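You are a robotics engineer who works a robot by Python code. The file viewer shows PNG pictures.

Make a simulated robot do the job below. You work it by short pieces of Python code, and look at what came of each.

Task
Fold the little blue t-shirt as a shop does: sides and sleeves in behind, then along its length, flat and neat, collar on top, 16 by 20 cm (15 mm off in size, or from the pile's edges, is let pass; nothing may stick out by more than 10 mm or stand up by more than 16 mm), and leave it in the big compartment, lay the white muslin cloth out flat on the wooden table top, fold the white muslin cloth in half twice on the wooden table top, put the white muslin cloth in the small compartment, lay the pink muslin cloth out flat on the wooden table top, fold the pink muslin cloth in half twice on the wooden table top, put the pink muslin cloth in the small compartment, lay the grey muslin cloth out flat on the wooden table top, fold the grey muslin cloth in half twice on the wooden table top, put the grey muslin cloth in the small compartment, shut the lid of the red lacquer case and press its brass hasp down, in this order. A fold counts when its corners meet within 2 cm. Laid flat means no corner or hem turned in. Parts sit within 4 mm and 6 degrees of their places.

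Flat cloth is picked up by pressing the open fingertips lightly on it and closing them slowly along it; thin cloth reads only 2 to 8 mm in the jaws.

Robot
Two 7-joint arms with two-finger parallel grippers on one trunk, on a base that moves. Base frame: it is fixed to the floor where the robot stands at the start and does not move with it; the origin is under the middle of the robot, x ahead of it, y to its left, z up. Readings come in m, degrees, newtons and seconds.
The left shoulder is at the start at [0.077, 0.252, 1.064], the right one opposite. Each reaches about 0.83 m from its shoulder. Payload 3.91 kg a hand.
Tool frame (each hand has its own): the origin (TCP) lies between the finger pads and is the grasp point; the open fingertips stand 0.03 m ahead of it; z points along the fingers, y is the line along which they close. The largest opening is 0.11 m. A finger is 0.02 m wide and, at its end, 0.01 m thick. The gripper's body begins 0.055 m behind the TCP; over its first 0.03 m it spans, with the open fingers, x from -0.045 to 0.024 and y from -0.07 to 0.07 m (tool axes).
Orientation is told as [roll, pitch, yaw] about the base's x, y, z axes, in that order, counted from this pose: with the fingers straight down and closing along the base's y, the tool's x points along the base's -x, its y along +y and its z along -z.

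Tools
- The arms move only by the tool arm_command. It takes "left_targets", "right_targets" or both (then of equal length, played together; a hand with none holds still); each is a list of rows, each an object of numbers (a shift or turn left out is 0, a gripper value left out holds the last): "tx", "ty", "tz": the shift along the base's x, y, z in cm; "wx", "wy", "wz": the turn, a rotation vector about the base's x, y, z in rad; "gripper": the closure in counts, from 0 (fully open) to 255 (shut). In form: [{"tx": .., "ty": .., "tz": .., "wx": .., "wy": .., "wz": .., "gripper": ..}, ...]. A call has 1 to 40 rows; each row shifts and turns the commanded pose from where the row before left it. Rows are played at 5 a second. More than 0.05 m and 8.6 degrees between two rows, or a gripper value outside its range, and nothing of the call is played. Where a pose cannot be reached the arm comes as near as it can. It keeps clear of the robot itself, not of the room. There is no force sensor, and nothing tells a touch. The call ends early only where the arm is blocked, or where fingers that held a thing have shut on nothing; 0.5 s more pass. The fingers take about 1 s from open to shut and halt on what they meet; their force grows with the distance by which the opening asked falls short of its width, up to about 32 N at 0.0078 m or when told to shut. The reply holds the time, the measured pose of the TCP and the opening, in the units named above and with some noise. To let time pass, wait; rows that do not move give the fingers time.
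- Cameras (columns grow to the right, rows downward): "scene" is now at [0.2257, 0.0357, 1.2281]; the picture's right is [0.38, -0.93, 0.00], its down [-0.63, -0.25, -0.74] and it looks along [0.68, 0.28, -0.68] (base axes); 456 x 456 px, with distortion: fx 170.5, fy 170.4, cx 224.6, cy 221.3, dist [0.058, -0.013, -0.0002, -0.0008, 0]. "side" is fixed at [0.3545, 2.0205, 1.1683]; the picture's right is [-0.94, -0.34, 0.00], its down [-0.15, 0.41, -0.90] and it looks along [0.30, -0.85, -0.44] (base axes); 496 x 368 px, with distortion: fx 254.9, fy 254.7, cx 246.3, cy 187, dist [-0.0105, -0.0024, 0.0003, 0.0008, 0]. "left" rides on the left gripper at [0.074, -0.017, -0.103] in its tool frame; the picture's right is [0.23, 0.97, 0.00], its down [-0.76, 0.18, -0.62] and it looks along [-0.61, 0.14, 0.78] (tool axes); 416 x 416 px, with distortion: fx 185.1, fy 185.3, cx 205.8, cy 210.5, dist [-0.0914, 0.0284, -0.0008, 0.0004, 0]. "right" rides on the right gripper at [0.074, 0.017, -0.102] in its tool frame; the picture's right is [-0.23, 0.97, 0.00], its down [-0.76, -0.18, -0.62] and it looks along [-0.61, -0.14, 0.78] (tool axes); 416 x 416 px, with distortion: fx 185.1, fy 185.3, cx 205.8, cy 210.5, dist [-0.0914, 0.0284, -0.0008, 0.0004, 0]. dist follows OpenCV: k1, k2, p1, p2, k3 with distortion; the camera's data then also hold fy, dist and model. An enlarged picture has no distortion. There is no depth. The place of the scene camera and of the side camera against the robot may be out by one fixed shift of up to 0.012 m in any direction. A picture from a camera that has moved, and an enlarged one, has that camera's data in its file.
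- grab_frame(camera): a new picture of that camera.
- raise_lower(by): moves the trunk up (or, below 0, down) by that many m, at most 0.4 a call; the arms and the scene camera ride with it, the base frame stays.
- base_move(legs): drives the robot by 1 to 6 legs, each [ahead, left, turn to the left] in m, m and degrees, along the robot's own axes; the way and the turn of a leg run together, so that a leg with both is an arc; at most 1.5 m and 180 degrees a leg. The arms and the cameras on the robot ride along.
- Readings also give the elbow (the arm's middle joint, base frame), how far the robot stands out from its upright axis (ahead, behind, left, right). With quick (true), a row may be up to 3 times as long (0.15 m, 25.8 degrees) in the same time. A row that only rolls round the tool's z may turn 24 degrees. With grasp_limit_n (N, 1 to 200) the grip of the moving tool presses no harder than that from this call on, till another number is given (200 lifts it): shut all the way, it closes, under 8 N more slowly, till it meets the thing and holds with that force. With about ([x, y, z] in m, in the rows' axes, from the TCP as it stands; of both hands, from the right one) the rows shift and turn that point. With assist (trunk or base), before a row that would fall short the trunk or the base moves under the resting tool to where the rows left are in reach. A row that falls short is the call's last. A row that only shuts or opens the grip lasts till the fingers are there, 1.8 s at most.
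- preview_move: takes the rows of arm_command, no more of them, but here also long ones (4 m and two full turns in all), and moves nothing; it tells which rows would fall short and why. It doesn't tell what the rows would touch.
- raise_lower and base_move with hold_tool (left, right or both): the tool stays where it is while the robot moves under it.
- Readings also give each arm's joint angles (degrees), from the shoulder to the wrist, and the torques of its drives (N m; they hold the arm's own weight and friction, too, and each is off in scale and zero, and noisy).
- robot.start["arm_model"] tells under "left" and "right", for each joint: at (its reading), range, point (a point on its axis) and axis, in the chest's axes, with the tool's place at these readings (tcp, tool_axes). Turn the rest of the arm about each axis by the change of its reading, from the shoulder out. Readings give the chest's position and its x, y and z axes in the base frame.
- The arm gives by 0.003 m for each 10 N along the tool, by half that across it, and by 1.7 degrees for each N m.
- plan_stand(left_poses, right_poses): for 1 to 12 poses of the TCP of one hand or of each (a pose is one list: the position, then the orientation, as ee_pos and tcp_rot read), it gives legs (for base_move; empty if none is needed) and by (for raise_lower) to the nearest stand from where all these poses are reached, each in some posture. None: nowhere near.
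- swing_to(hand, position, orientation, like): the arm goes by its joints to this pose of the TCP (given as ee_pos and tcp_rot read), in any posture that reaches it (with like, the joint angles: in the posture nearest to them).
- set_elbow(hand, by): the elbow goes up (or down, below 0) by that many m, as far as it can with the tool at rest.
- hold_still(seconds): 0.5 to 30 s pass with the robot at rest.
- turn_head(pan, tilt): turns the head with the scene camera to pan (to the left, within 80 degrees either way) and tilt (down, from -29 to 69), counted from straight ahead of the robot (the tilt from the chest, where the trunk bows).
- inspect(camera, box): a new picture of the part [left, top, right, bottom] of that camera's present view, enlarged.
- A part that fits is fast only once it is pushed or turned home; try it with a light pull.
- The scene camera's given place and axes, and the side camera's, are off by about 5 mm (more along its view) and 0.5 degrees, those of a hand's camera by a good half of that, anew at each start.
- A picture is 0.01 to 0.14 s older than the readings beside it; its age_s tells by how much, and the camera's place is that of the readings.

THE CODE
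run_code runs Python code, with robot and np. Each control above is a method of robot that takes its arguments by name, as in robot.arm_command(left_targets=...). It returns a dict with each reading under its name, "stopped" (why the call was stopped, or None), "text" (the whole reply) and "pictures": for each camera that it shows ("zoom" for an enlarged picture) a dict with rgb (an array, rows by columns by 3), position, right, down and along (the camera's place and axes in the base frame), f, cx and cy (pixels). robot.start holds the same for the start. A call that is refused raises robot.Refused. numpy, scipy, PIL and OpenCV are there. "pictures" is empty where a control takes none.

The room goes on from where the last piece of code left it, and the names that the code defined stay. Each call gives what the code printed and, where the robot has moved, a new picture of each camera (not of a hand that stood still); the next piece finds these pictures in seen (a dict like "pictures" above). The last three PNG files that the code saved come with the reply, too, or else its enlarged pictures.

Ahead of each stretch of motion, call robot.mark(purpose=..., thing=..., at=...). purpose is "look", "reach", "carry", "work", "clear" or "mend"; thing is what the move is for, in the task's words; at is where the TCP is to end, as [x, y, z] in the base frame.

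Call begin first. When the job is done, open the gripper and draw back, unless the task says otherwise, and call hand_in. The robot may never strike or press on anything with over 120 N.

Request:
begin()

```text
The code runs in /workdir/runs/start0.
t: 0.0
left_ee_pos: [0.3432, 0.1295, 0.636]
left_tcp_rot: [0.3, 0.3, 0.2]
left_width: 0.11
left_joint angles: [58.6, 32.9, -64.9, 118.6, 38.2, -98.4, 69.7]
left_joint torques: [8.73, 0.0, 5.52, 3.05, 0.14, 0.03, 0.0]
left_elbow: [0.219, 0.4099, 0.807]
right_ee_pos: [0.3307, -0.1526, 0.7285]
right_tcp_rot: [-0.2, -0.3, 0.0]
right_width: 0.11
right_joint angles: [81.7, 42.7, -78.8, 133.5, 56.7, -97.2, 85.7]
right_joint torques: [14.03, 1.44, 5.93, 5.03, 0.13, 0.03, -0.09]
right_elbow: [0.2818, -0.456, 0.8968]
trunk travel left (down, up): [-0.327, 0.187]
robot x, y, heading: [-0.0, 0.0041, -0.2]
stands out: [0.4, 0.31, 0.48, 0.52]
chest position: [0.0596, -0.0001, 1.0748]
chest axes: [[0.8469, 0.0, -0.5318], [0.0, 1.0, 0.0], [0.5318, 0.0, 0.8469]]
head pan, tilt: [22.1, 42.6]
at 0 s; pictures: scene, right, left, side
```

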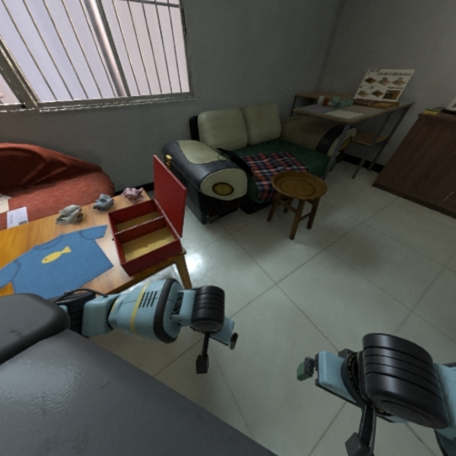

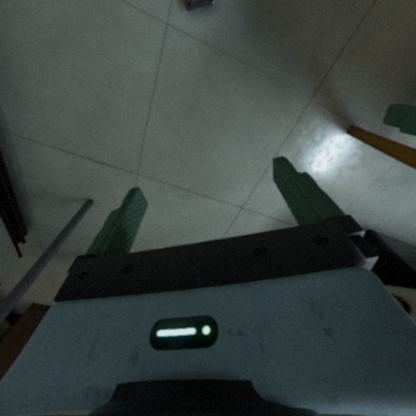

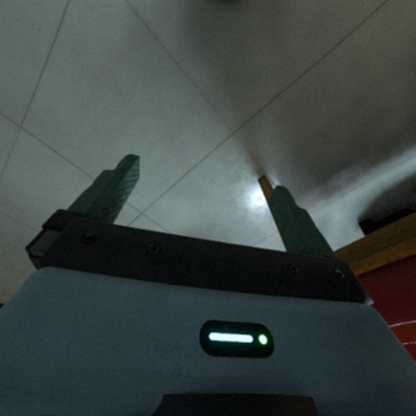

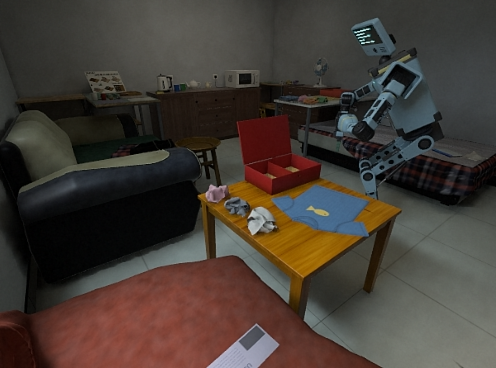

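```python
import json, pprint
print(robot.start.keys())
for k,v in robot.start.items():
    if k not in ('pictures','text'):
        print(k, v)
for c,p in robot.start['pictures'].items():
    print(c, {k:v for k,v in p.items() if k!='rgb'})
r=robot.inspect(camera='side', box=[180,100,420,300])
print({k:v for k,v in r['pictures']['zoom'].items() if k!='rgb'}, r['pictures']['zoom']['rgb'].shape)
r2=robot.inspect(camera='scene', box=[0,140,200,310])
print([m for m in dir(robot) if not m.startswith('_')])
```

```text
dict_keys(['stopped', 'text', 't', 'left_ee_pos', 'left_tcp_rot', 'left_width', 'left_joint angles', 'left_joint torques', 'left_elbow', 'right_ee_pos', 'right_tcp_rot', 'right_width', 'right_joint angles', 'right_joint torques', 'right_elbow', 'trunk travel left (down, up)', 'robot x, y, heading', 'stands out', 'chest position', 'chest axes', 'head pan, tilt', 'pictures', 'arm_model'])
stopped None
t 0.0
left_ee_pos [0.3432, 0.1295, 0.636]
left_tcp_rot [0.3, 0.3, 0.2]
left_width 0.11
left_joint angles [58.6, 32.9, -64.9, 118.6, 38.2, -98.4, 69.7]
left_joint torques [8.73, 0.0, 5.52, 3.05, 0.14, 0.03, 0.0]
left_elbow [0.219, 0.4099, 0.807]
right_ee_pos [0.3307, -0.1526, 0.7285]
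right_tcp_rot [-0.2, -0.3, 0.0]
right_width 0.11
right_joint angles [81.7, 42.7, -78.8, 133.5, 56.7, -97.2, 85.7]
right_joint torques [14.03, 1.44, 5.93, 5.03, 0.13, 0.03, -0.09]
right_elbow [0.2818, -0.456, 0.8968]
trunk travel left (down, up) [-0.327, 0.187]
robot x, y, heading [-0.0, 0.0041, -0.2]
stands out [0.4, 0.31, 0.48, 0.52]
chest position [0.0596, -0.0001, 1.0748]
chest axes [[0.8469, 0.0, -0.5318], [0.0, 1.0, 0.0], [0.5318, 0.0, 0.8469]]
head pan, tilt [22.1, 42.6]
arm_model {'left': {'at': [58.61, 32.89, -64.87, 118.6, 38.22, -98.41, 69.73], 'range': [[-66.0, 170.0], [-23.0, 147.0], [-147.0, 147.0], [2.0, 144.0], [-164.0, 164.0], [-115.0, 115.0], [-172.0, 172.0]], 'point': [[0.02, 0.182, 0.0], [0.02, 0.252, 0.0], [0.0916, 0.3062, -0.0437], [0.2778, 0.4099, -0.1424], [0.3274, 0.3222, -0.1226], [0.3733, 0.1284, -0.0593], [0.4023, 0.1287, -0.1061]], 'axis': [[0.0, -1.0, 0.0], [0.5208, 0.0, 0.8537], [-0.7168, -0.5431, 0.4373], [-0.2747, -0.3565, -0.893], [-0.2196, 0.9274, -0.3028], [-0.795, -0.35, -0.4955], [-0.5273, -0.0051, 0.8497]], 'slides': [False, False, False, False, False, False, False], 'tcp': [0.4735, 0.1294, -0.2208], 'tool_axes': [[-0.8497, -0.0037, -0.5273], [-0.0059, 1.0, 0.0024], [0.5273, 0.0051, -0.8497]]}, 'right': {'at': [81.71, 42.71, -78.79, 133.49, 56.67, -97.24, 85.66], 'range': [[-66.0, 170.0], [-23.0, 147.0], [-147.0, 147.0], [2.0, 144.0], [-164.0, 164.0], [-115.0, 115.0], [-172.0, 172.0]], 'point': [[0.02, -0.182, 0.0], [0.02, -0.252, 0.0], [0.0926, -0.3197, -0.0106], [0.2826, -0.4561, -0.0324], [0.3123, -0.3587, -0.0186], [0.3118, -0.1519, 0.0112], [0.3413, -0.1522, -0.0352]], 'axis': [[0.0, -1.0, 0.0], [-0.1442, 0.0, -0.9896], [0.7272, -0.6782, -0.1059], [0.011, -0.1428, 0.9897], [-0.0025, 0.9897, 0.1429], [0.8415, -0.0751, 0.535], [0.5363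, -0.0041, -0.844]], 'slides': [False, False, False, False, False, False, False], 'tcp': [0.4137, -0.1527, -0.1492], 'tool_axes': [[-0.844, -0.0006, -0.5363], [0.0017, 1.0, -0.0038], [0.5363, -0.0041, -0.844]]}}
scene {'position': array([0.2257, 0.0357, 1.2281]), 'right': array([ 0.3767, -0.9264,  0.    ]), 'down': array([-0.6269, -0.2549, -0.7363]), 'along': array([ 0.682 ,  0.2773, -0.6767]), 'f': 170.5, 'cx': 224.6, 'cy': 221.3, 'fy': 170.4, 'dist': array([ 0.058 , -0.013 , -0.0002, -0.0008,  0.    ]), 'model': 'radial', 'age_s': 0.021}
right {'position': array([ 0.2569, -0.1355,  0.8306]), 'right': array([ 0.2259,  0.9742, -0.0034]), 'down': array([ 0.7588, -0.1738,  0.6277]), 'along': array([ 0.6108, -0.1443, -0.7784]), 'f': 185.1, 'cx': 205.8, 'cy': 210.5, 'fy': 185.3, 'dist': array([-0.0914,  0.0284, -0.0008,  0.0004,  0.    ]), 'model': 'radial', 'age_s': 0.045}
left {'position': array([0.2707, 0.1123, 0.7389]), 'right': array([-0.2316,  0.9728,  0.0057]), 'down': array([0.7643, 0.1783, 0.6196]), 'along': array([ 0.6017,  0.148 , -0.7849]), 'f': 185.1, 'cx': 205.8, 'cy': 210.5, 'fy': 185.3, 'dist': array([-0.0914,  0.0284, -0.0008,  0.0004,  0.    ]), 'model': 'radial', 'age_s': 0.029}
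side {'position': array([0.3545, 2.0205, 1.1683]), 'right': array([-0.9411, -0.3382,  0.    ]), 'down': array([-0.1471,  0.4095, -0.9004]), 'along': array([ 0.3045, -0.8473, -0.4351]), 'f': 254.9, 'cx': 246.3, 'cy': 187.0, 'fy': 254.7, 'dist': array([-0.0105, -0.0024,  0.0003,  0.0008,  0.    ]), 'model': 'radial', 'age_s': 0.022}
{'position': array([0.3545, 2.0205, 1.1683]), 'right': array([-0.9411, -0.3382,  0.    ]), 'down': array([-0.1471,  0.4095, -0.9004]), 'along': array([ 0.3045, -0.8473, -0.4351]), 'f': 466.6, 'cx': 148.9, 'cy': 160.4, 'age_s': 0.022} (369, 496, 3)
['Refused', 'start']
at 0 s; pictures: 002_zoom.png, 003_zoom.png
```

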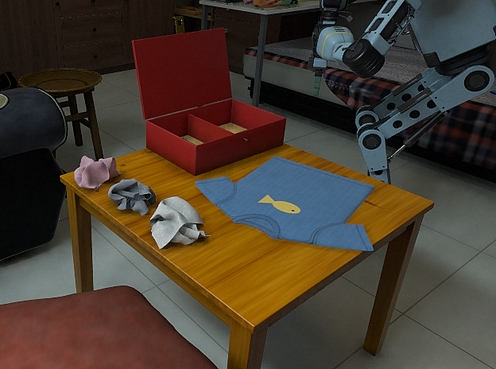

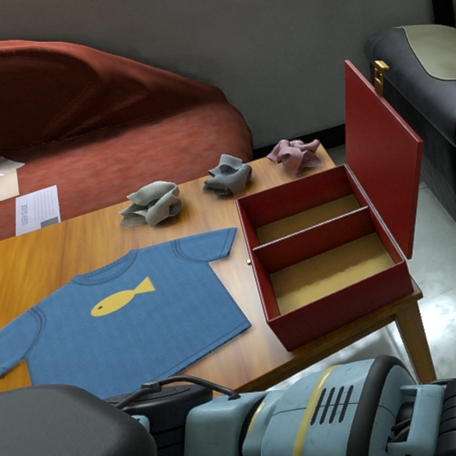

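```python
import cv2, os
from PIL import Image, ImageDraw
from scipy.spatial.transform import Rotation as Rot
np.set_printoptions(precision=4, suppress=True, linewidth=160)
def K_of(p):
    return np.array([[p['f'],0,p['cx']],[0,p.get('fy',p['f']),p['cy']],[0,0,1.]])
def D_of(p):
    return np.array(p['dist'],float) if p.get('dist') is not None else np.zeros(5)
def R_of(p):
    R=np.array([p['right'],p['down'],p['along']],float)
    U,S,Vt=np.linalg.svd(R); return U@Vt
def ray(p,uv):
    uv=np.array(uv,float).reshape(-1,1,2)
    n=cv2.undistortPointsIter(uv,K_of(p),D_of(p),None,None,(3,50,1e-9)).reshape(-1,2)
    d=np.c_[n,np.ones(len(n))]@R_of(p)
    return d/np.linalg.norm(d,axis=1,keepdims=True)
def onz(p,uv,z):
    d=ray(p,uv); o=np.array(p['position'])
    t=(z-o[2])/d[:,2]
    out=o+d*t[:,None]
    return out[0] if np.ndim(uv)==1 else out
def proj(p,X):
    X=np.array(X,float); one=X.ndim==1
    Xc=(X.reshape(-1,3)-np.array(p['position']))@R_of(p).T
    x=Xc[:,0]/Xc[:,2]; y=Xc[:,1]/Xc[:,2]
    k1,k2,p1,p2,k3=D_of(p); r2=x*x+y*y
    s=1+k1*r2+k2*r2*r2+k3*r2**3
    xd=x*s+2*p1*x*y+p2*(r2+2*x*x); yd=y*s+p1*(r2+2*y*y)+2*p2*x*y
    K=K_of(p); uv=np.c_[K[0,0]*xd+K[0,2],K[1,1]*yd+K[1,2]]
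    uv[Xc[:,2]<=0]=-1e4
    return uv[0] if one else uv
def tri(obs):
    A=np.zeros((3,3)); b=np.zeros(3)
    for p,uv in obs:
        d=ray(p,uv)[0]; M=np.eye(3)-np.outer(d,d); A+=M; b+=M@np.array(p['position'])
    X=np.linalg.solve(A,b)
    err=[np.linalg.norm(np.cross(ray(p,uv)[0],X-np.array(p['position']))) for p,uv in obs]
    return X,np.array(err)
def zoom(cam,box):
    return robot.inspect(camera=cam,box=[int(b) for b in box])['pictures']['zoom']
def save(img,name,scale=1):
    im=Image.fromarray(np.asarray(img).astype(np.uint8))
    if scale!=1: im=im.resize((int(im.width*scale),int(im.height*scale)),Image.BICUBIC)
    im.save(name)
def savegrid(p,name,scale=2,step=50):
    im=Image.fromarray(p['rgb']).resize((p['rgb'].shape[1]*scale,p['rgb'].shape[0]*scale),Image.BICUBIC)
    d=ImageDraw.Draw(im)
    for u in range(0,p['rgb'].shape[1],step):
        for v in range(0,p['rgb'].shape[0],step):
            x=(u+.5)*scale-.5;y=(v+.5)*scale-.5
            d.line([x-3,y,x+3,y],fill=(0,255,0)); d.line([x,y-3,x,y+3],fill=(0,255,0))
            if u==0 or v==0: d.text((x+3,y+3),str(u+v),fill=(0,255,0))
    im.save(name)
ZS0=r['pictures']['zoom']; ZC0=r2['pictures']['zoom']
savegrid(ZS0,'a.png'); savegrid(ZC0,'b.png')
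```

```text
at 0 s; pictures: a.png, b.png
```

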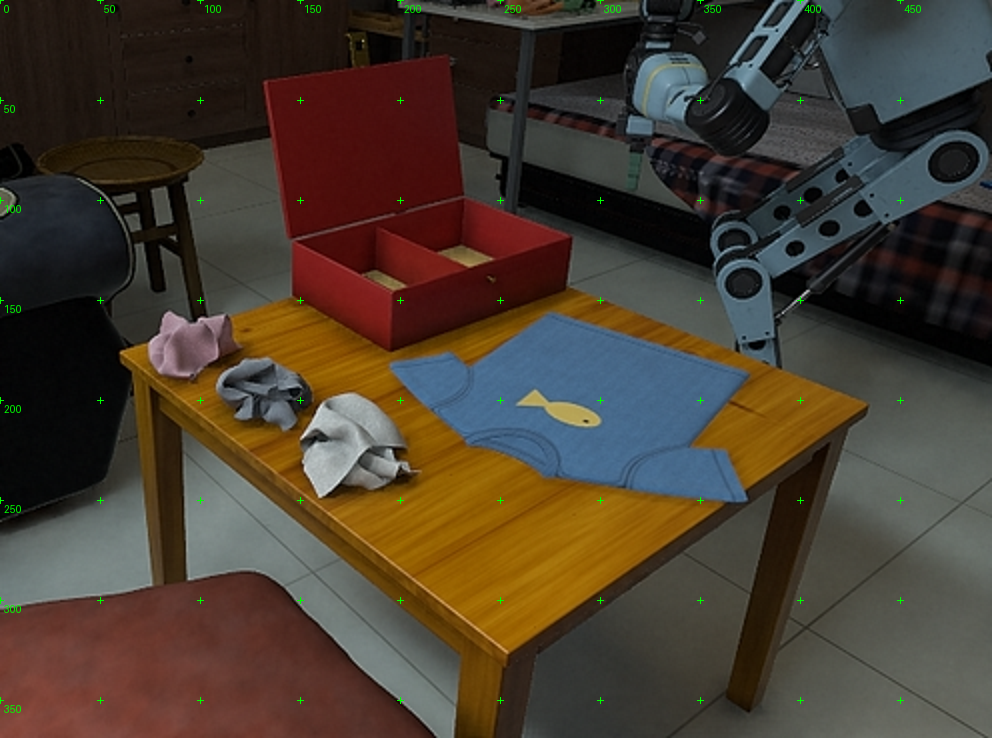

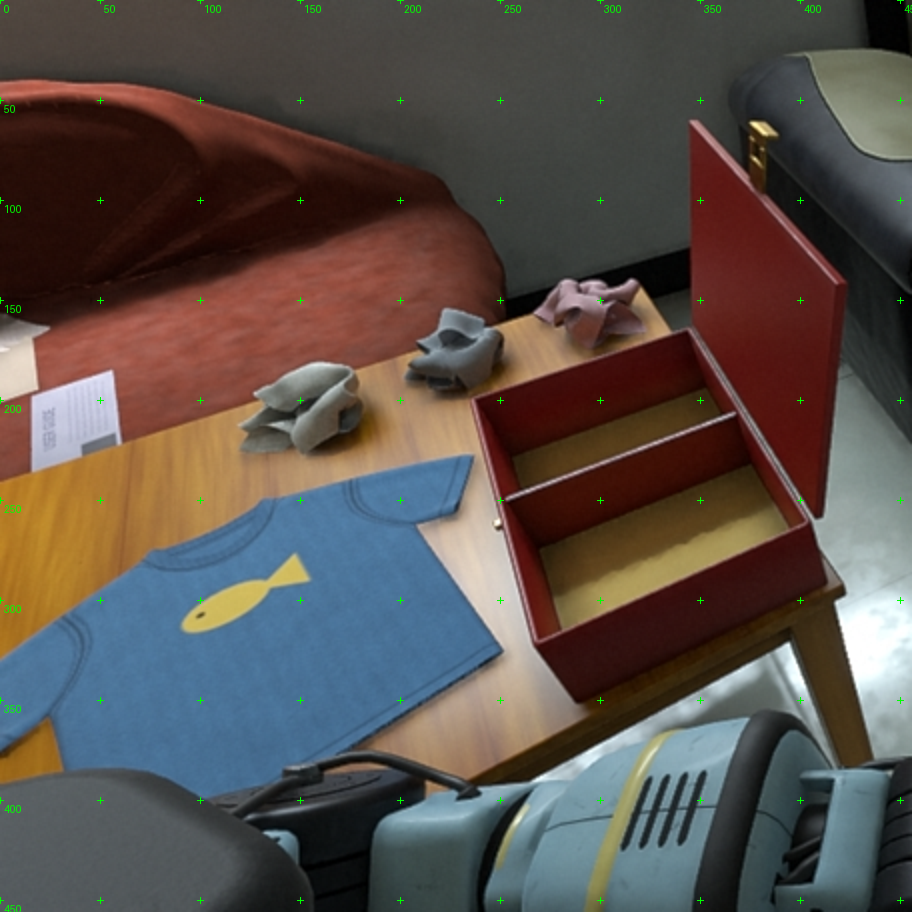

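```python
def h(u,v,s=2): return ((u+.5)/s-.5,(v+.5)/s-.5)
pairs={'sleeveR_out':((389,363),(474,456)),'sleeveR_in':((452,352),(458,513)),'hemR':((552,312),(503,652)),'eye':((586,421),(201,615)),
'tail1':((516,405),(297,553)),'tail2':((535,389),(310,580)),'boxFarFrontTop':((391,319),(473,399)),'boxNearFrontTop':((571,236),(537,644)),
'boxNearBackTop':((464,197),(810,521)),'boxFarBackTop':((293,241),(692,329)),'lidFar':((265,81),(692,122)),'lidNear':((448,56),(840,283)),
'boxNearFrontBot':((567,289),(579,702)),'tabFarR':((120,353),(640,285)),'knob':((492,279),(497,524))}
for k,(a,b) in pairs.items():
    X,e=tri([(ZS0,h(*a)),(ZC0,h(*b))]); print(k,X,e)
```

```text
sleeveR_out [0.6262 0.9028 0.5542] [0.0046 0.0046]
sleeveR_in [0.5513 0.8427 0.5554] [0.0057 0.0057]
hemR [0.4355 0.6566 0.5547] [0.0089 0.0089]
eye [0.3593 0.9668 0.5526] [0.0064 0.0064]
tail1 [0.447  0.9552 0.5524] [0.0068 0.0068]
tail2 [0.4284 0.9076 0.5534] [0.0062 0.0062]
boxFarFrontTop [0.6401 0.8869 0.6211] [0.0166 0.0166]
boxNearFrontTop [0.4248 0.5543 0.6444] [0.0066 0.0066]
boxNearBackTop [0.621  0.4194 0.6473] [0.0063 0.0063]
boxFarBackTop [0.8331 0.7239 0.6456] [0.0053 0.0053]
lidFar [0.889  0.6868 0.8829] [0.0032 0.0032]
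lidNear [0.6735 0.3757 0.8832] [0.0055 0.0055]
boxNearFrontBot [0.4226 0.5538 0.553 ] [0.0093 0.0093]
tabFarR [1.0011 0.9887 0.5472] [0.0051 0.0051]
knob [0.5217 0.7158 0.6214] [0.0063 0.0063]
at 0 s; pictures: none, as the robot has not moved
```

```python
ZT=0.552
for k,uv in {'c1':(120,353),'c2':(506,655),'c3':(868,406),'hemL':(750,374),'hemR':(552,312),'slL_out':(747,502),'slL_in':(726,450),'slR_out':(389,363),'slR_in':(452,352),'neckL':(557,476),'neckR':(466,443),'pitL':(690,446),'pitR':(466,366)}.items():
    print(k,onz(ZS0,h(*uv),ZT))
print(onz(ZC0,h(844,588),ZT), onz(ZC0,h(470,780),ZT))
def ortho(p,c,ang,W,H,z,res=0.001):
    # picture up = direction ang (deg) ; c = centre (x,y)
    a=np.radians(ang); f=np.array([np.cos(a),np.sin(a),0]); rt=np.array([np.sin(a),-np.cos(a),0])
    nu,nv=int(W/res),int(H/res)
    uu,vv=np.meshgrid((np.arange(nu)-nu/2)*res,(np.arange(nv)-nv/2)*res)
    X=np.array([c[0],c[1],z])+uu[...,None]*rt-vv[...,None]*f
    uv=proj(p,X.reshape(-1,3)).reshape(nv,nu,2).astype(np.float32)
    return cv2.remap(p['rgb'],uv[...,0],uv[...,1],cv2.INTER_CUBIC)
save(ortho(ZS0,(0.45,0.9),90,1.4,1.4,ZT,0.0015),'a.png')
zz=zoom('side',[300,0,496,230]); save(zz['rgb'],'b.png',2)
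```

```text
c1 [0.9888 1.0031 0.552 ]
c2 [0.389  1.3887 0.552 ]
c3 [0.0166 0.8083 0.552 ]
hemL [0.1525 0.7677 0.552 ]
hemR [0.427  0.6562 0.552 ]
slL_out [0.176  1.0794 0.552 ]
slL_in [0.1924 0.9783 0.552 ]
slR_out [0.6222 0.903  0.552 ]
slR_in [0.5463 0.8408 0.552 ]
neckL [0.3748 1.0996 0.552 ]
neckR [0.4841 1.0672 0.552 ]
pitL [0.2323 0.9835 0.552 ]
pitR [0.5199 0.8755 0.552 ]
[0.631  0.4028 0.552 ] [0.3431 0.5865 0.552 ]
at 0 s; pictures: a.png, b.png
```

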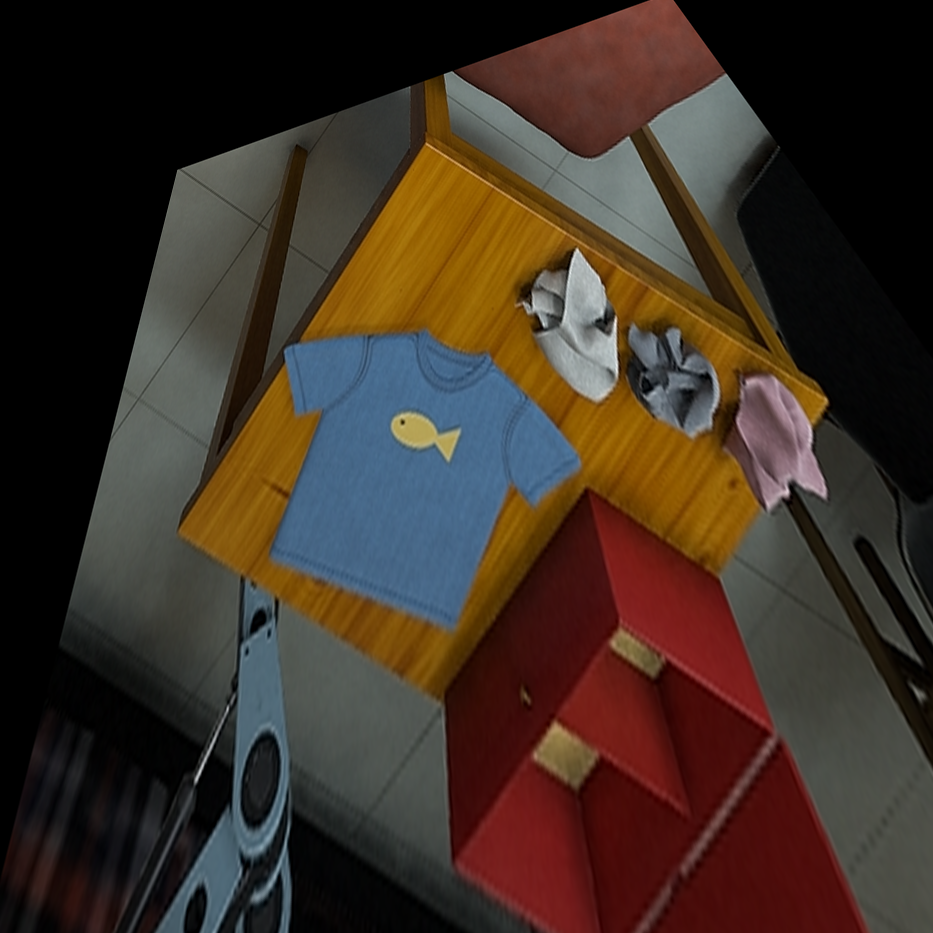

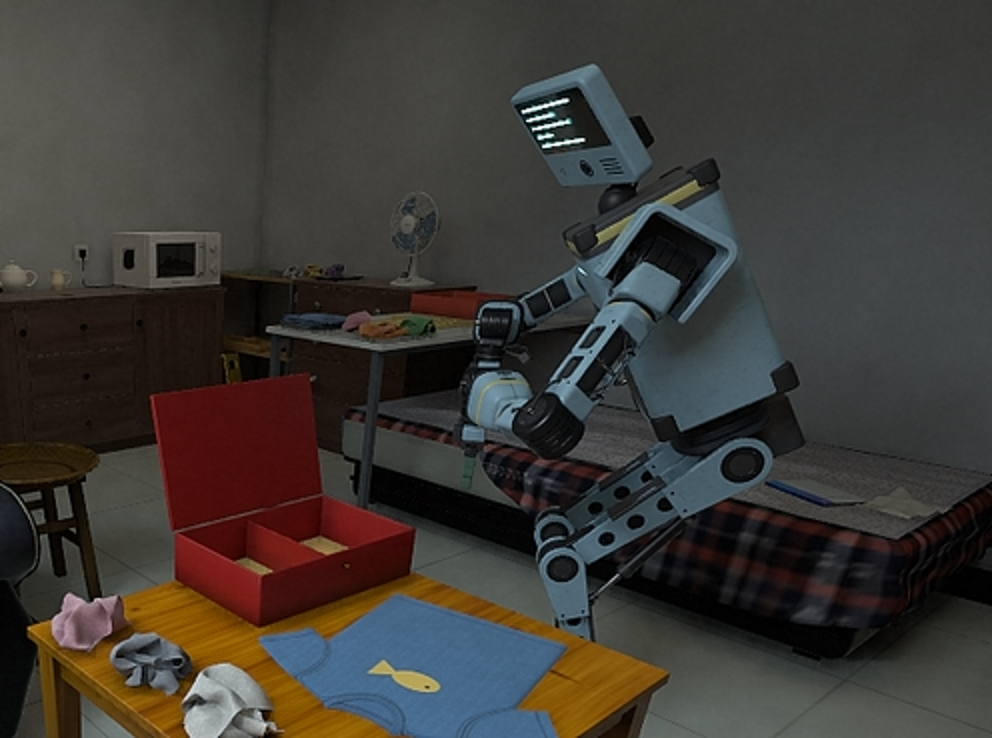

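```python
TH=np.radians(57.3); O=np.array([0.0166,0.8083,0]); U=np.array([np.sin(TH),-np.cos(TH),0]); V=np.array([np.cos(TH),np.sin(TH),0]); Z=np.array([0,0,1.])
def W(u,v,z): return O+u*U+v*V+z*Z
def T(X):
    X=np.array(X,float); d=X-O
    return np.stack([d@U,d@V,X[...,2]],-1)
for k,uv in {'c1':(120,353),'c2':(506,655),'c3':(868,406),'hemL':(750,374),'hemR':(552,312),'slL_out':(747,502),'slL_in':(726,450),'slR_out':(389,363),'slR_in':(452,352),'neckL':(557,476),'neckR':(466,443),'pitL':(690,446),'pitR':(466,366),'white':(360,470),'grey':(265,410),'pink':(190,365)}.items():
    print(k,T(onz(ZS0,h(*uv),ZT)))
# knee, hip
def ony(p,uv,y):
    d=ray(p,uv)[0]; o=np.array(p['position']); return o+d*(y-o[1])/d[1]
print('knee',ony(zz,h(563,566),0.09),'hip',ony(zz,h(745,462),0.09),'knee front',ony(zz,h(538,566),0.09))
for L,Rr in [([list(W(0.15,0.06,0.58))+[0,0,57]],[list(W(0.42,0.1,0.58))+[0,0,57]]),
             ([list(W(0.12,0.42,0.58))+[0,0,57]],[list(W(0.3,0.46,0.58))+[0,0,57]]),
             ([list(W(0.12,0.42,0.58))+[0,0,57],list(W(0.15,0.06,0.58))+[0,0,57]],[list(W(0.6,0.6,0.6))+[0,0,57],list(W(0.6,0.1,0.6))+[0,0,57]])]:
    r=robot.plan_stand(left_poses=[[float(x) for x in p] for p in L],right_poses=[[float(x) for x in p] for p in Rr]); print(r)
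r=robot.preview_move(left_targets=[{'tx':45,'tz':-5}]); print(r)
r=robot.preview_move(left_targets=[{'tx':30,'tz':-5}]); print(r['text'])
save(zoom('right',[100,0,300,100])['rgb'],'a.png',1.5)
save(np.clip(zoom('side',[280,120,496,368])['rgb']*1.8,0,255),'b.png',2)
```

```text
c1 [0.7129 0.6891 0.552 ]
c2 [-0.0001  0.6896  0.552 ]
c3 [ 0.    -0.     0.552]
hemL [0.1363 0.0392 0.552 ]
hemR [0.4275 0.0937 0.552 ]
slL_out [-0.0123  0.3143  0.552 ]
slL_in [0.0561 0.238  0.552 ]
slR_out [0.4584 0.4069 0.552 ]
slR_in [0.4282 0.3136 0.552 ]
neckL [0.144  0.4386 0.552 ]
neckR [0.2536 0.4704 0.552 ]
pitL [0.0868 0.264  0.552 ]
pitR [0.3872 0.3285 0.552 ]
white [0.2885 0.6075 0.552 ]
grey [0.4615 0.6167 0.552 ]
pink [0.6219 0.6292 0.552 ]
knee [0.0937 0.09   0.425 ] hip [-0.202   0.09    0.7036] knee front [0.1468 0.09   0.4173]
{'stopped': None, 'text': 'legs: [[0.075, 0.45, 0.0], [0.0, 0.0, 30.0]]\nby: 0.0', 'legs': [[0.075, 0.45, 0.0], [0.0, 0.0, 30.0]], 'by': 0.0, 'pictures': {}}
{'stopped': None, 'text': 'legs: [[-0.075, 1.125, 0.0]]\nby: -0.2', 'legs': [[-0.075, 1.125, 0.0]], 'by': -0.2, 'pictures': {}}
{'stopped': None, 'text': 'legs: None\nby: None', 'legs': None, 'by': None, 'pictures': {}}
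{'stopped': None, 'text': 'left hand would fall short: row 1 (row 1: the arm is stretched; short by 0.149 m and 0.0 degrees; no clear posture reaches the last pose from here; it does with the base 0.1 m ahead and 0.0 to the left and the trunk moved by -0.3; with assist the robot looks for a place from which the rows are in reach)', 'left hand would fall short': 'row 1 (row 1: the arm is stretched; short by 0.149 m and 0.0 degrees; no clear posture reaches the last pose from here; it does with the base 0.1 m ahead and 0.0 to the left and the trunk moved by -0.3; with assist the robot looks for a place from which the rows are in reach)', 'pictures': {}}
left hand would fall short: row 1 (row 1: the arm is stretched; short by 0.006 m and 0.0 degrees; the last pose is in reach with the trunk moved by -0.1 m; with assist the robot looks for a place from which the rows are in reach)
at 0 s; pictures: scene, side, a.png, b.png
```

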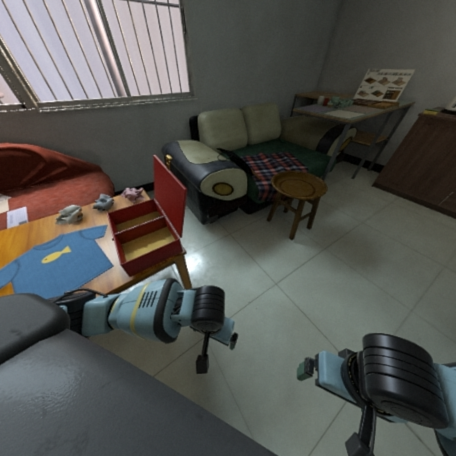

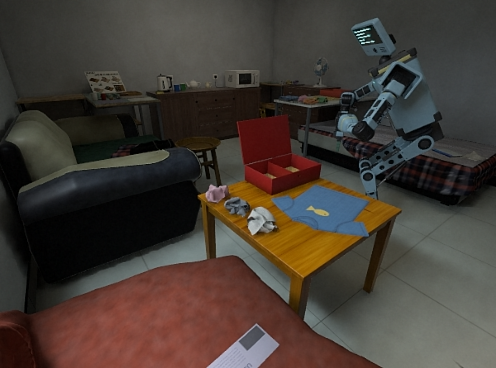

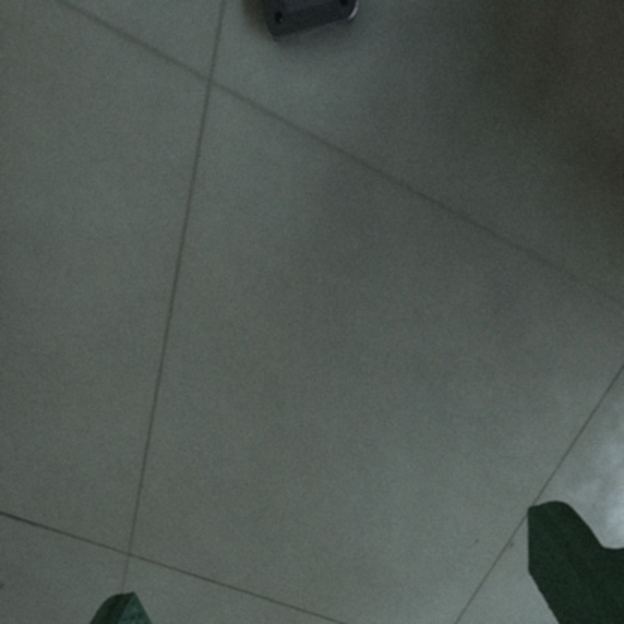

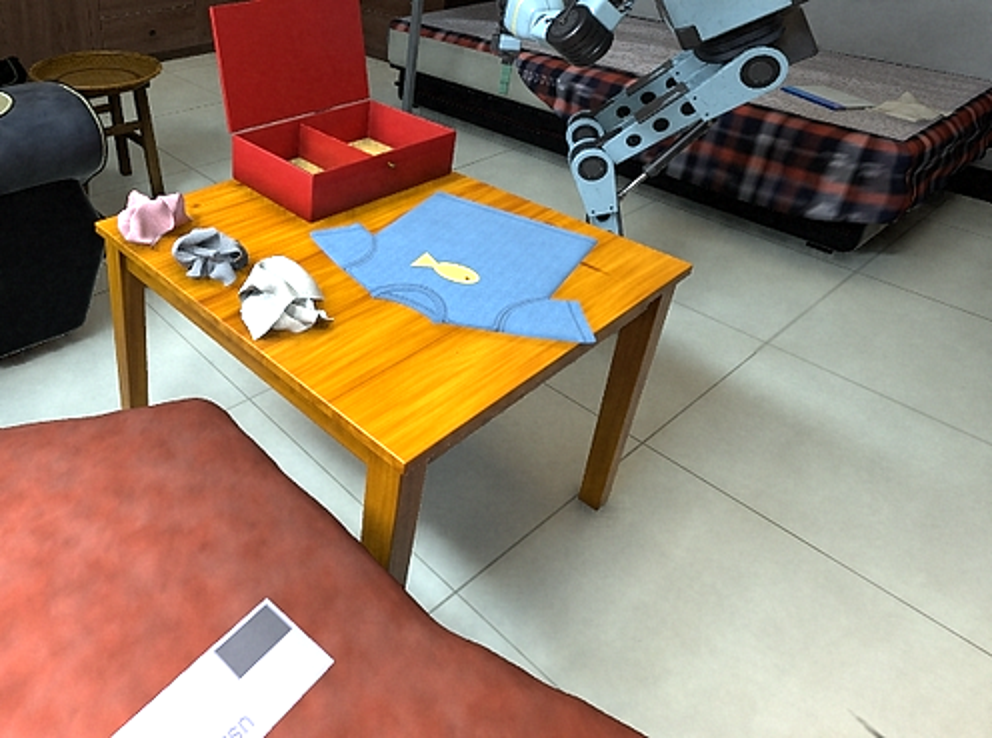

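```python
for tx in (33,35,37,39,41,43):
    r=robot.preview_move(left_targets=[{'tx':tx,'tz':-5}]); print(tx,r['text'][:260])
for k,uv in {'divF':(505,499),'divB':(736,413),'FF':(473,399),'NF':(537,644),'NB':(810,521),'FB':(692,329)}.items():
    print(k,T(onz(ZC0,h(*uv),0.645)))
for k,uv in {'divF':(445,276),'divB':(378,229),'FF':(391,319),'NF':(571,236),'NB':(464,197),'FB':(293,241)}.items():
    print(k,T(onz(ZS0,h(*uv),0.645)))
zr=zoom('right',[100,0,300,100]); print(onz(zr,(206,20),0.1),onz(zr,(206,20),0.0))
za=zoom('scene',[60,240,130,290]); save(za['rgb'],'a.png',2)
zb=zoom('side',[290,195,372,245]); save(zb['rgb'],'b.png',2)
```

```text
33 left hand would fall short: row 1 (row 1: the arm is stretched; short by 0.034 m and 0.0 degrees; the last pose is in reach with the trunk moved by -0.15 m; with assist the robot looks for a place from which the rows are in reach)
35 left hand would fall short: row 1 (row 1: the arm is stretched; short by 0.053 m and 0.0 degrees; the last pose is in reach with the trunk moved by -0.2 m; with assist the robot looks for a place from which the rows are in reach)
37 left hand would fall short: row 1 (row 1: the arm is stretched; short by 0.072 m and 0.0 degrees; the last pose is in reach with the trunk moved by -0.25 m; with assist the robot looks for a place from which the rows are in reach)
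39 left hand would fall short: row 1 (row 1: the arm is stretched; short by 0.091 m and 0.0 degrees; the last pose is in reach with the trunk moved by -0.3 m; with assist the robot looks for a place from which the rows are in reach)
41 left hand would fall short: row 1 (row 1: the arm is stretched; short by 0.111 m and 0.0 degrees; the last pose is in reach with the trunk moved by -0.25 m; with assist the robot looks for a place from which the rows are in reach)
43 left hand would fall short: row 1 (row 1: the arm is stretched; short by 0.13 m and 0.0 degrees; the last pose is in reach with the trunk moved by -0.3 m; with assist the robot looks for a place from which the rows are in reach)
divF [0.4964 0.2027 0.645 ]
divB [0.7241 0.1971 0.645 ]
FF [0.497  0.3858 0.645 ]
NF [0.4861 0.0111 0.645 ]
NB [0.7246 0.0073 0.645 ]
FB [0.737  0.3787 0.645 ]
divF [0.4784 0.2854 0.645 ]
divB [0.6821 0.2311 0.645 ]
FF [0.4205 0.4435 0.645 ]
NF [0.4712 0.0094 0.645 ]
NB [ 0.7116 -0.0005  0.645 ]
FB [0.7227 0.3732 0.645 ]
[ 0.1173 -0.1254  0.1   ] [ 0.0982 -0.124   0.    ]
at 0 s; pictures: scene, side, a.png, b.png
```

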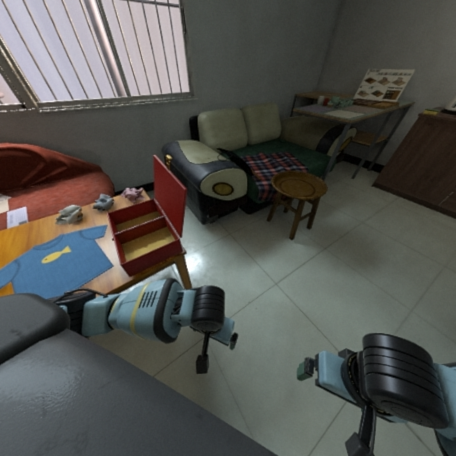

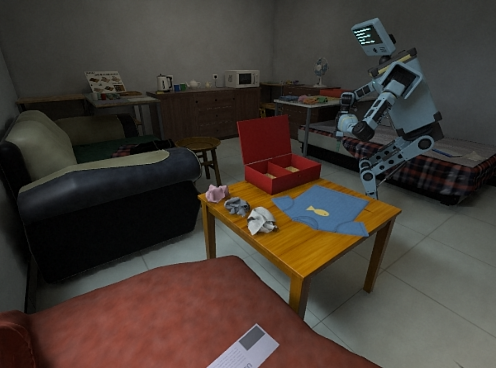

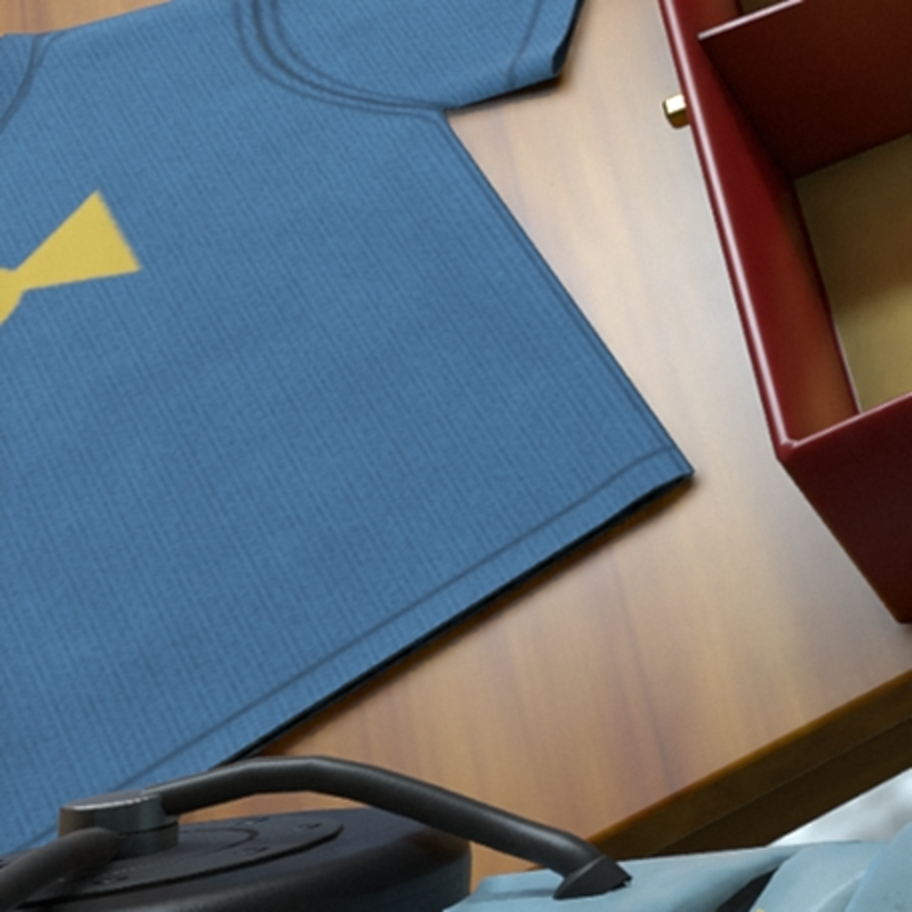

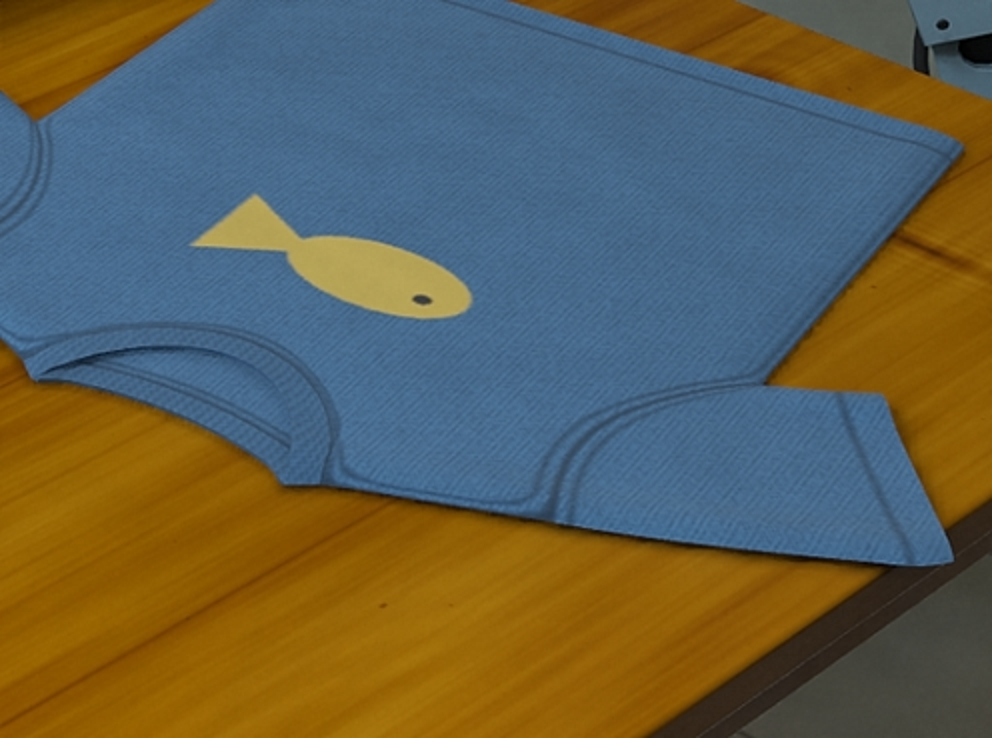

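```python
S0=robot.grab_frame(camera='side')['pictures']['side']
im=np.clip(ortho(S0,(0.0,0.6),90,3.0,3.0,0.0,0.003)*1.6,0,255).astype(np.uint8)
def px(X): return (int(500+(X[0])/0.003),int(500-(X[1]-0.6)/0.003))
cs=[W(0,0,0),W(0.713,0,0),W(0.713,0.69,0),W(0,0.69,0)]
for i in range(4): cv2.line(im,px(cs[i]),px(cs[(i+1)%4]),(0,255,0),1)
for c in [(0,0),(-0.36,0.72),W(-0.3,0.25,0)]: cv2.circle(im,px(c),100,(255,0,0),1)
save(im,'a.png')
for hd in (-32.7,):
  for vv in (0.25,):
    r=robot.plan_stand(left_poses=[[float(x) for x in list(W(0.29,0.45,0.58))+[0,0,hd]],[float(x) for x in list(W(0.44,0.33,0.58))+[0,0,hd]]],right_poses=[[float(x) for x in list(W(0.36,0.1,0.58))+[0,0,hd]]]); print(r['text'])
```

```text
legs: [[0.0, 0.45, 0.0], [0.0, 0.0, 15.0]]
by: -0.3
at 0 s; pictures: scene, side, a.png
```

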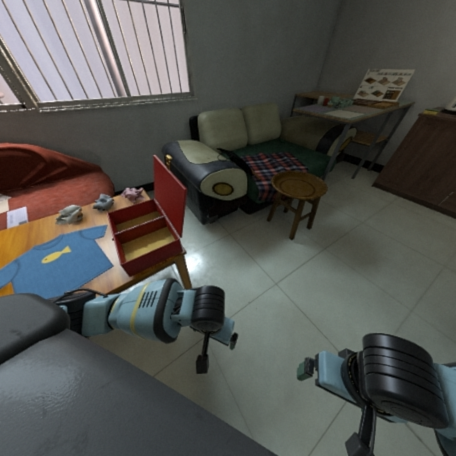

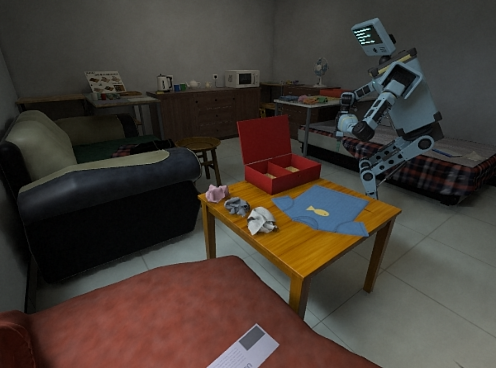

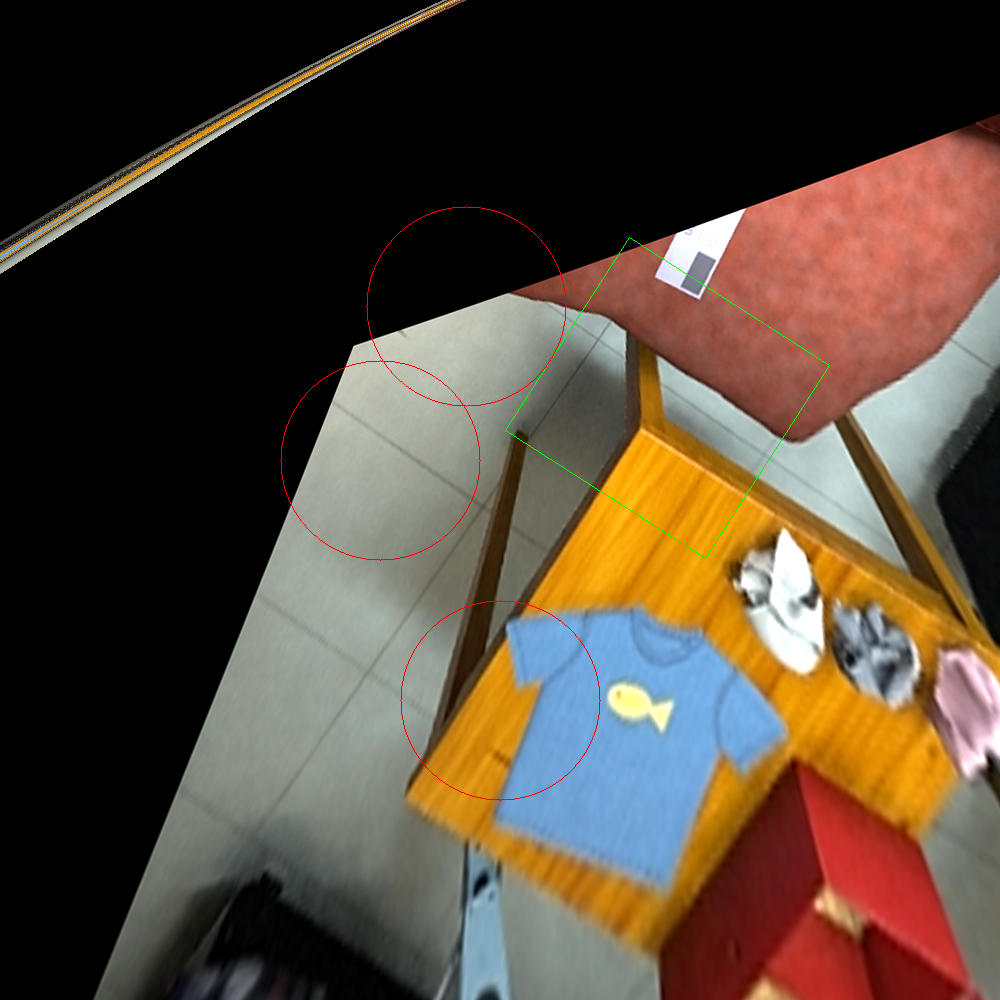

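```python
R0=np.diag([-1.,1,-1])
def R_from_rpy(e): return Rot.from_euler('xyz',e,degrees=True).as_matrix()@R0
def rpy_from_R(R): return Rot.from_matrix(R@R0).as_euler('xyz',degrees=True)
ST=dict(robot.start); LOG=[]
def upd(r):
    for k,v in r.items():
        if k not in('pictures',): ST[k]=v
    LOG.append({k:v for k,v in r.items() if k not in('pictures','text')})
    return r
def pose(hd): return np.array(ST[hd+'_ee_pos'],float),R_from_rpy(ST[hd+'_tcp_rot'])
def base_T():
    x,y,hd=ST['robot x, y, heading']; t=T([x,y,0]); return np.array([t[0],t[1],hd-np.degrees(TH)])
def leg_to(x,y,hd,frm=None):
    x0,y0,h0=frm if frm is not None else ST['robot x, y, heading']
    dth=np.radians(hd-h0); a=np.radians(h0)+dth/2
    d=np.array([x-x0,y-y0]); s=np.sinc(dth/2/np.pi)
    return [float((d[0]*np.cos(a)+d[1]*np.sin(a))/s),float((-d[0]*np.sin(a)+d[1]*np.cos(a))/s),float(hd-h0)]
def status():
    print('t',ST['t'],'stopped',ST['stopped'],'base',base_T(),'chest',T(ST['chest position']),'travel',ST['trunk travel left (down, up)'])
    for hd in('left','right'):
        print(hd,T(ST[hd+'_ee_pos']),'w',ST[hd+'_width'],'q',ST[hd+'_joint angles'],'elbow',T(ST[hd+'_elbow']))
def mark(p,thing,X): robot.mark(purpose=p,thing=thing,at=[float(x) for x in X])
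mark('reach','little blue t-shirt',W(0.04,0.38,0.64))
p1=W(-0.36,-0.24,0)
r=upd(robot.base_move(legs=[leg_to(p1[0],p1[1],-32.7)]))
print(r['text'],p1); status()
```

```text
t: 6.1
left_ee_pos: [-0.0689, 0.7292, 0.6362]
left_tcp_rot: [0.3, 0.3, -31.6]
left_width: 0.11
left_joint angles: [58.6, 32.9, -64.9, 118.6, 38.2, -98.4, 69.7]
left_joint torques: [8.95, -0.07, 5.56, 2.83, 0.1, 0.0, 0.04]
left_elbow: [-0.0261, 1.0329, 0.807]
right_ee_pos: [-0.2283, 0.496, 0.7286]
right_tcp_rot: [-0.2, -0.3, -31.7]
right_width: 0.11
right_joint angles: [81.7, 42.7, -78.8, 133.5, 56.7, -97.3, 85.7]
right_joint torques: [14.5, 1.73, 6.24, 5.08, 0.04, 0.06, -0.1]
right_elbow: [-0.429, 0.264, 0.8971]
trunk travel left (down, up): [-0.327, 0.187]
robot x, y, heading: [-0.4267, 0.7993, -31.9]
stands out: [0.4, 0.31, 0.48, 0.53]
chest position: [-0.3784, 0.7684, 1.075]
chest axes: [[0.7201, -0.4461, -0.5315], [0.5267, 0.8501, 0.0002], [0.4517, -0.28, 0.8471]]
head pan, tilt: [22.1, 42.6] [-0.416   0.8008  0.    ]
t 6.1 stopped None base [ -0.3682  -0.2471 -89.2   ] chest [-0.3108 -0.247   1.075 ] travel [-0.327, 0.187]
left [-0.0292 -0.1128  0.6362] w 0.11 q [58.6, 32.9, -64.9, 118.6, 38.2, -98.4, 69.7] elbow [-0.1573  0.1659  0.807 ]
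right [-0.0374 -0.3951  0.7286] w 0.11 q [81.7, 42.7, -78.8, 133.5, 56.7, -97.3, 85.7] elbow [-0.0809 -0.6988  0.8971]
at 6 s; pictures: scene, right, left, side
```

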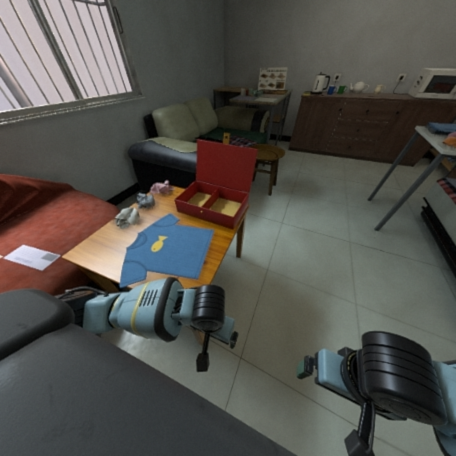

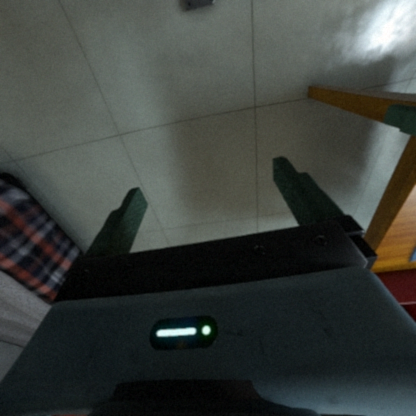

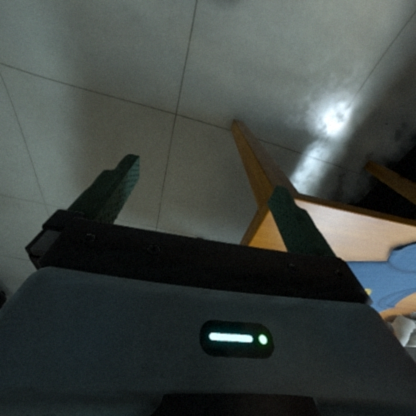

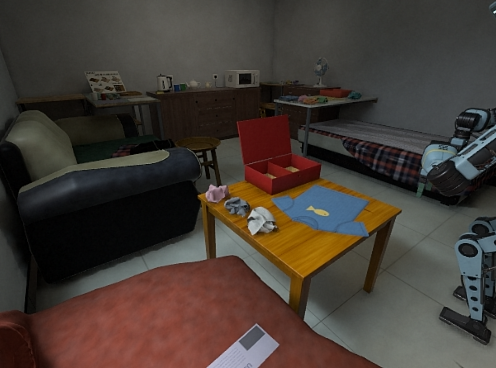

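```python
ZC1=zoom('scene',[165,130,265,230]); savegrid(ZC1,'a.png')
ZC1b=zoom('scene',[100,180,230,310]); savegrid(ZC1b,'b.png')
ZS1=zoom('side',[225,105,335,200]); savegrid(ZS1,'c.png')
```

```text
at 6 s; pictures: a.png, b.png, c.png
```

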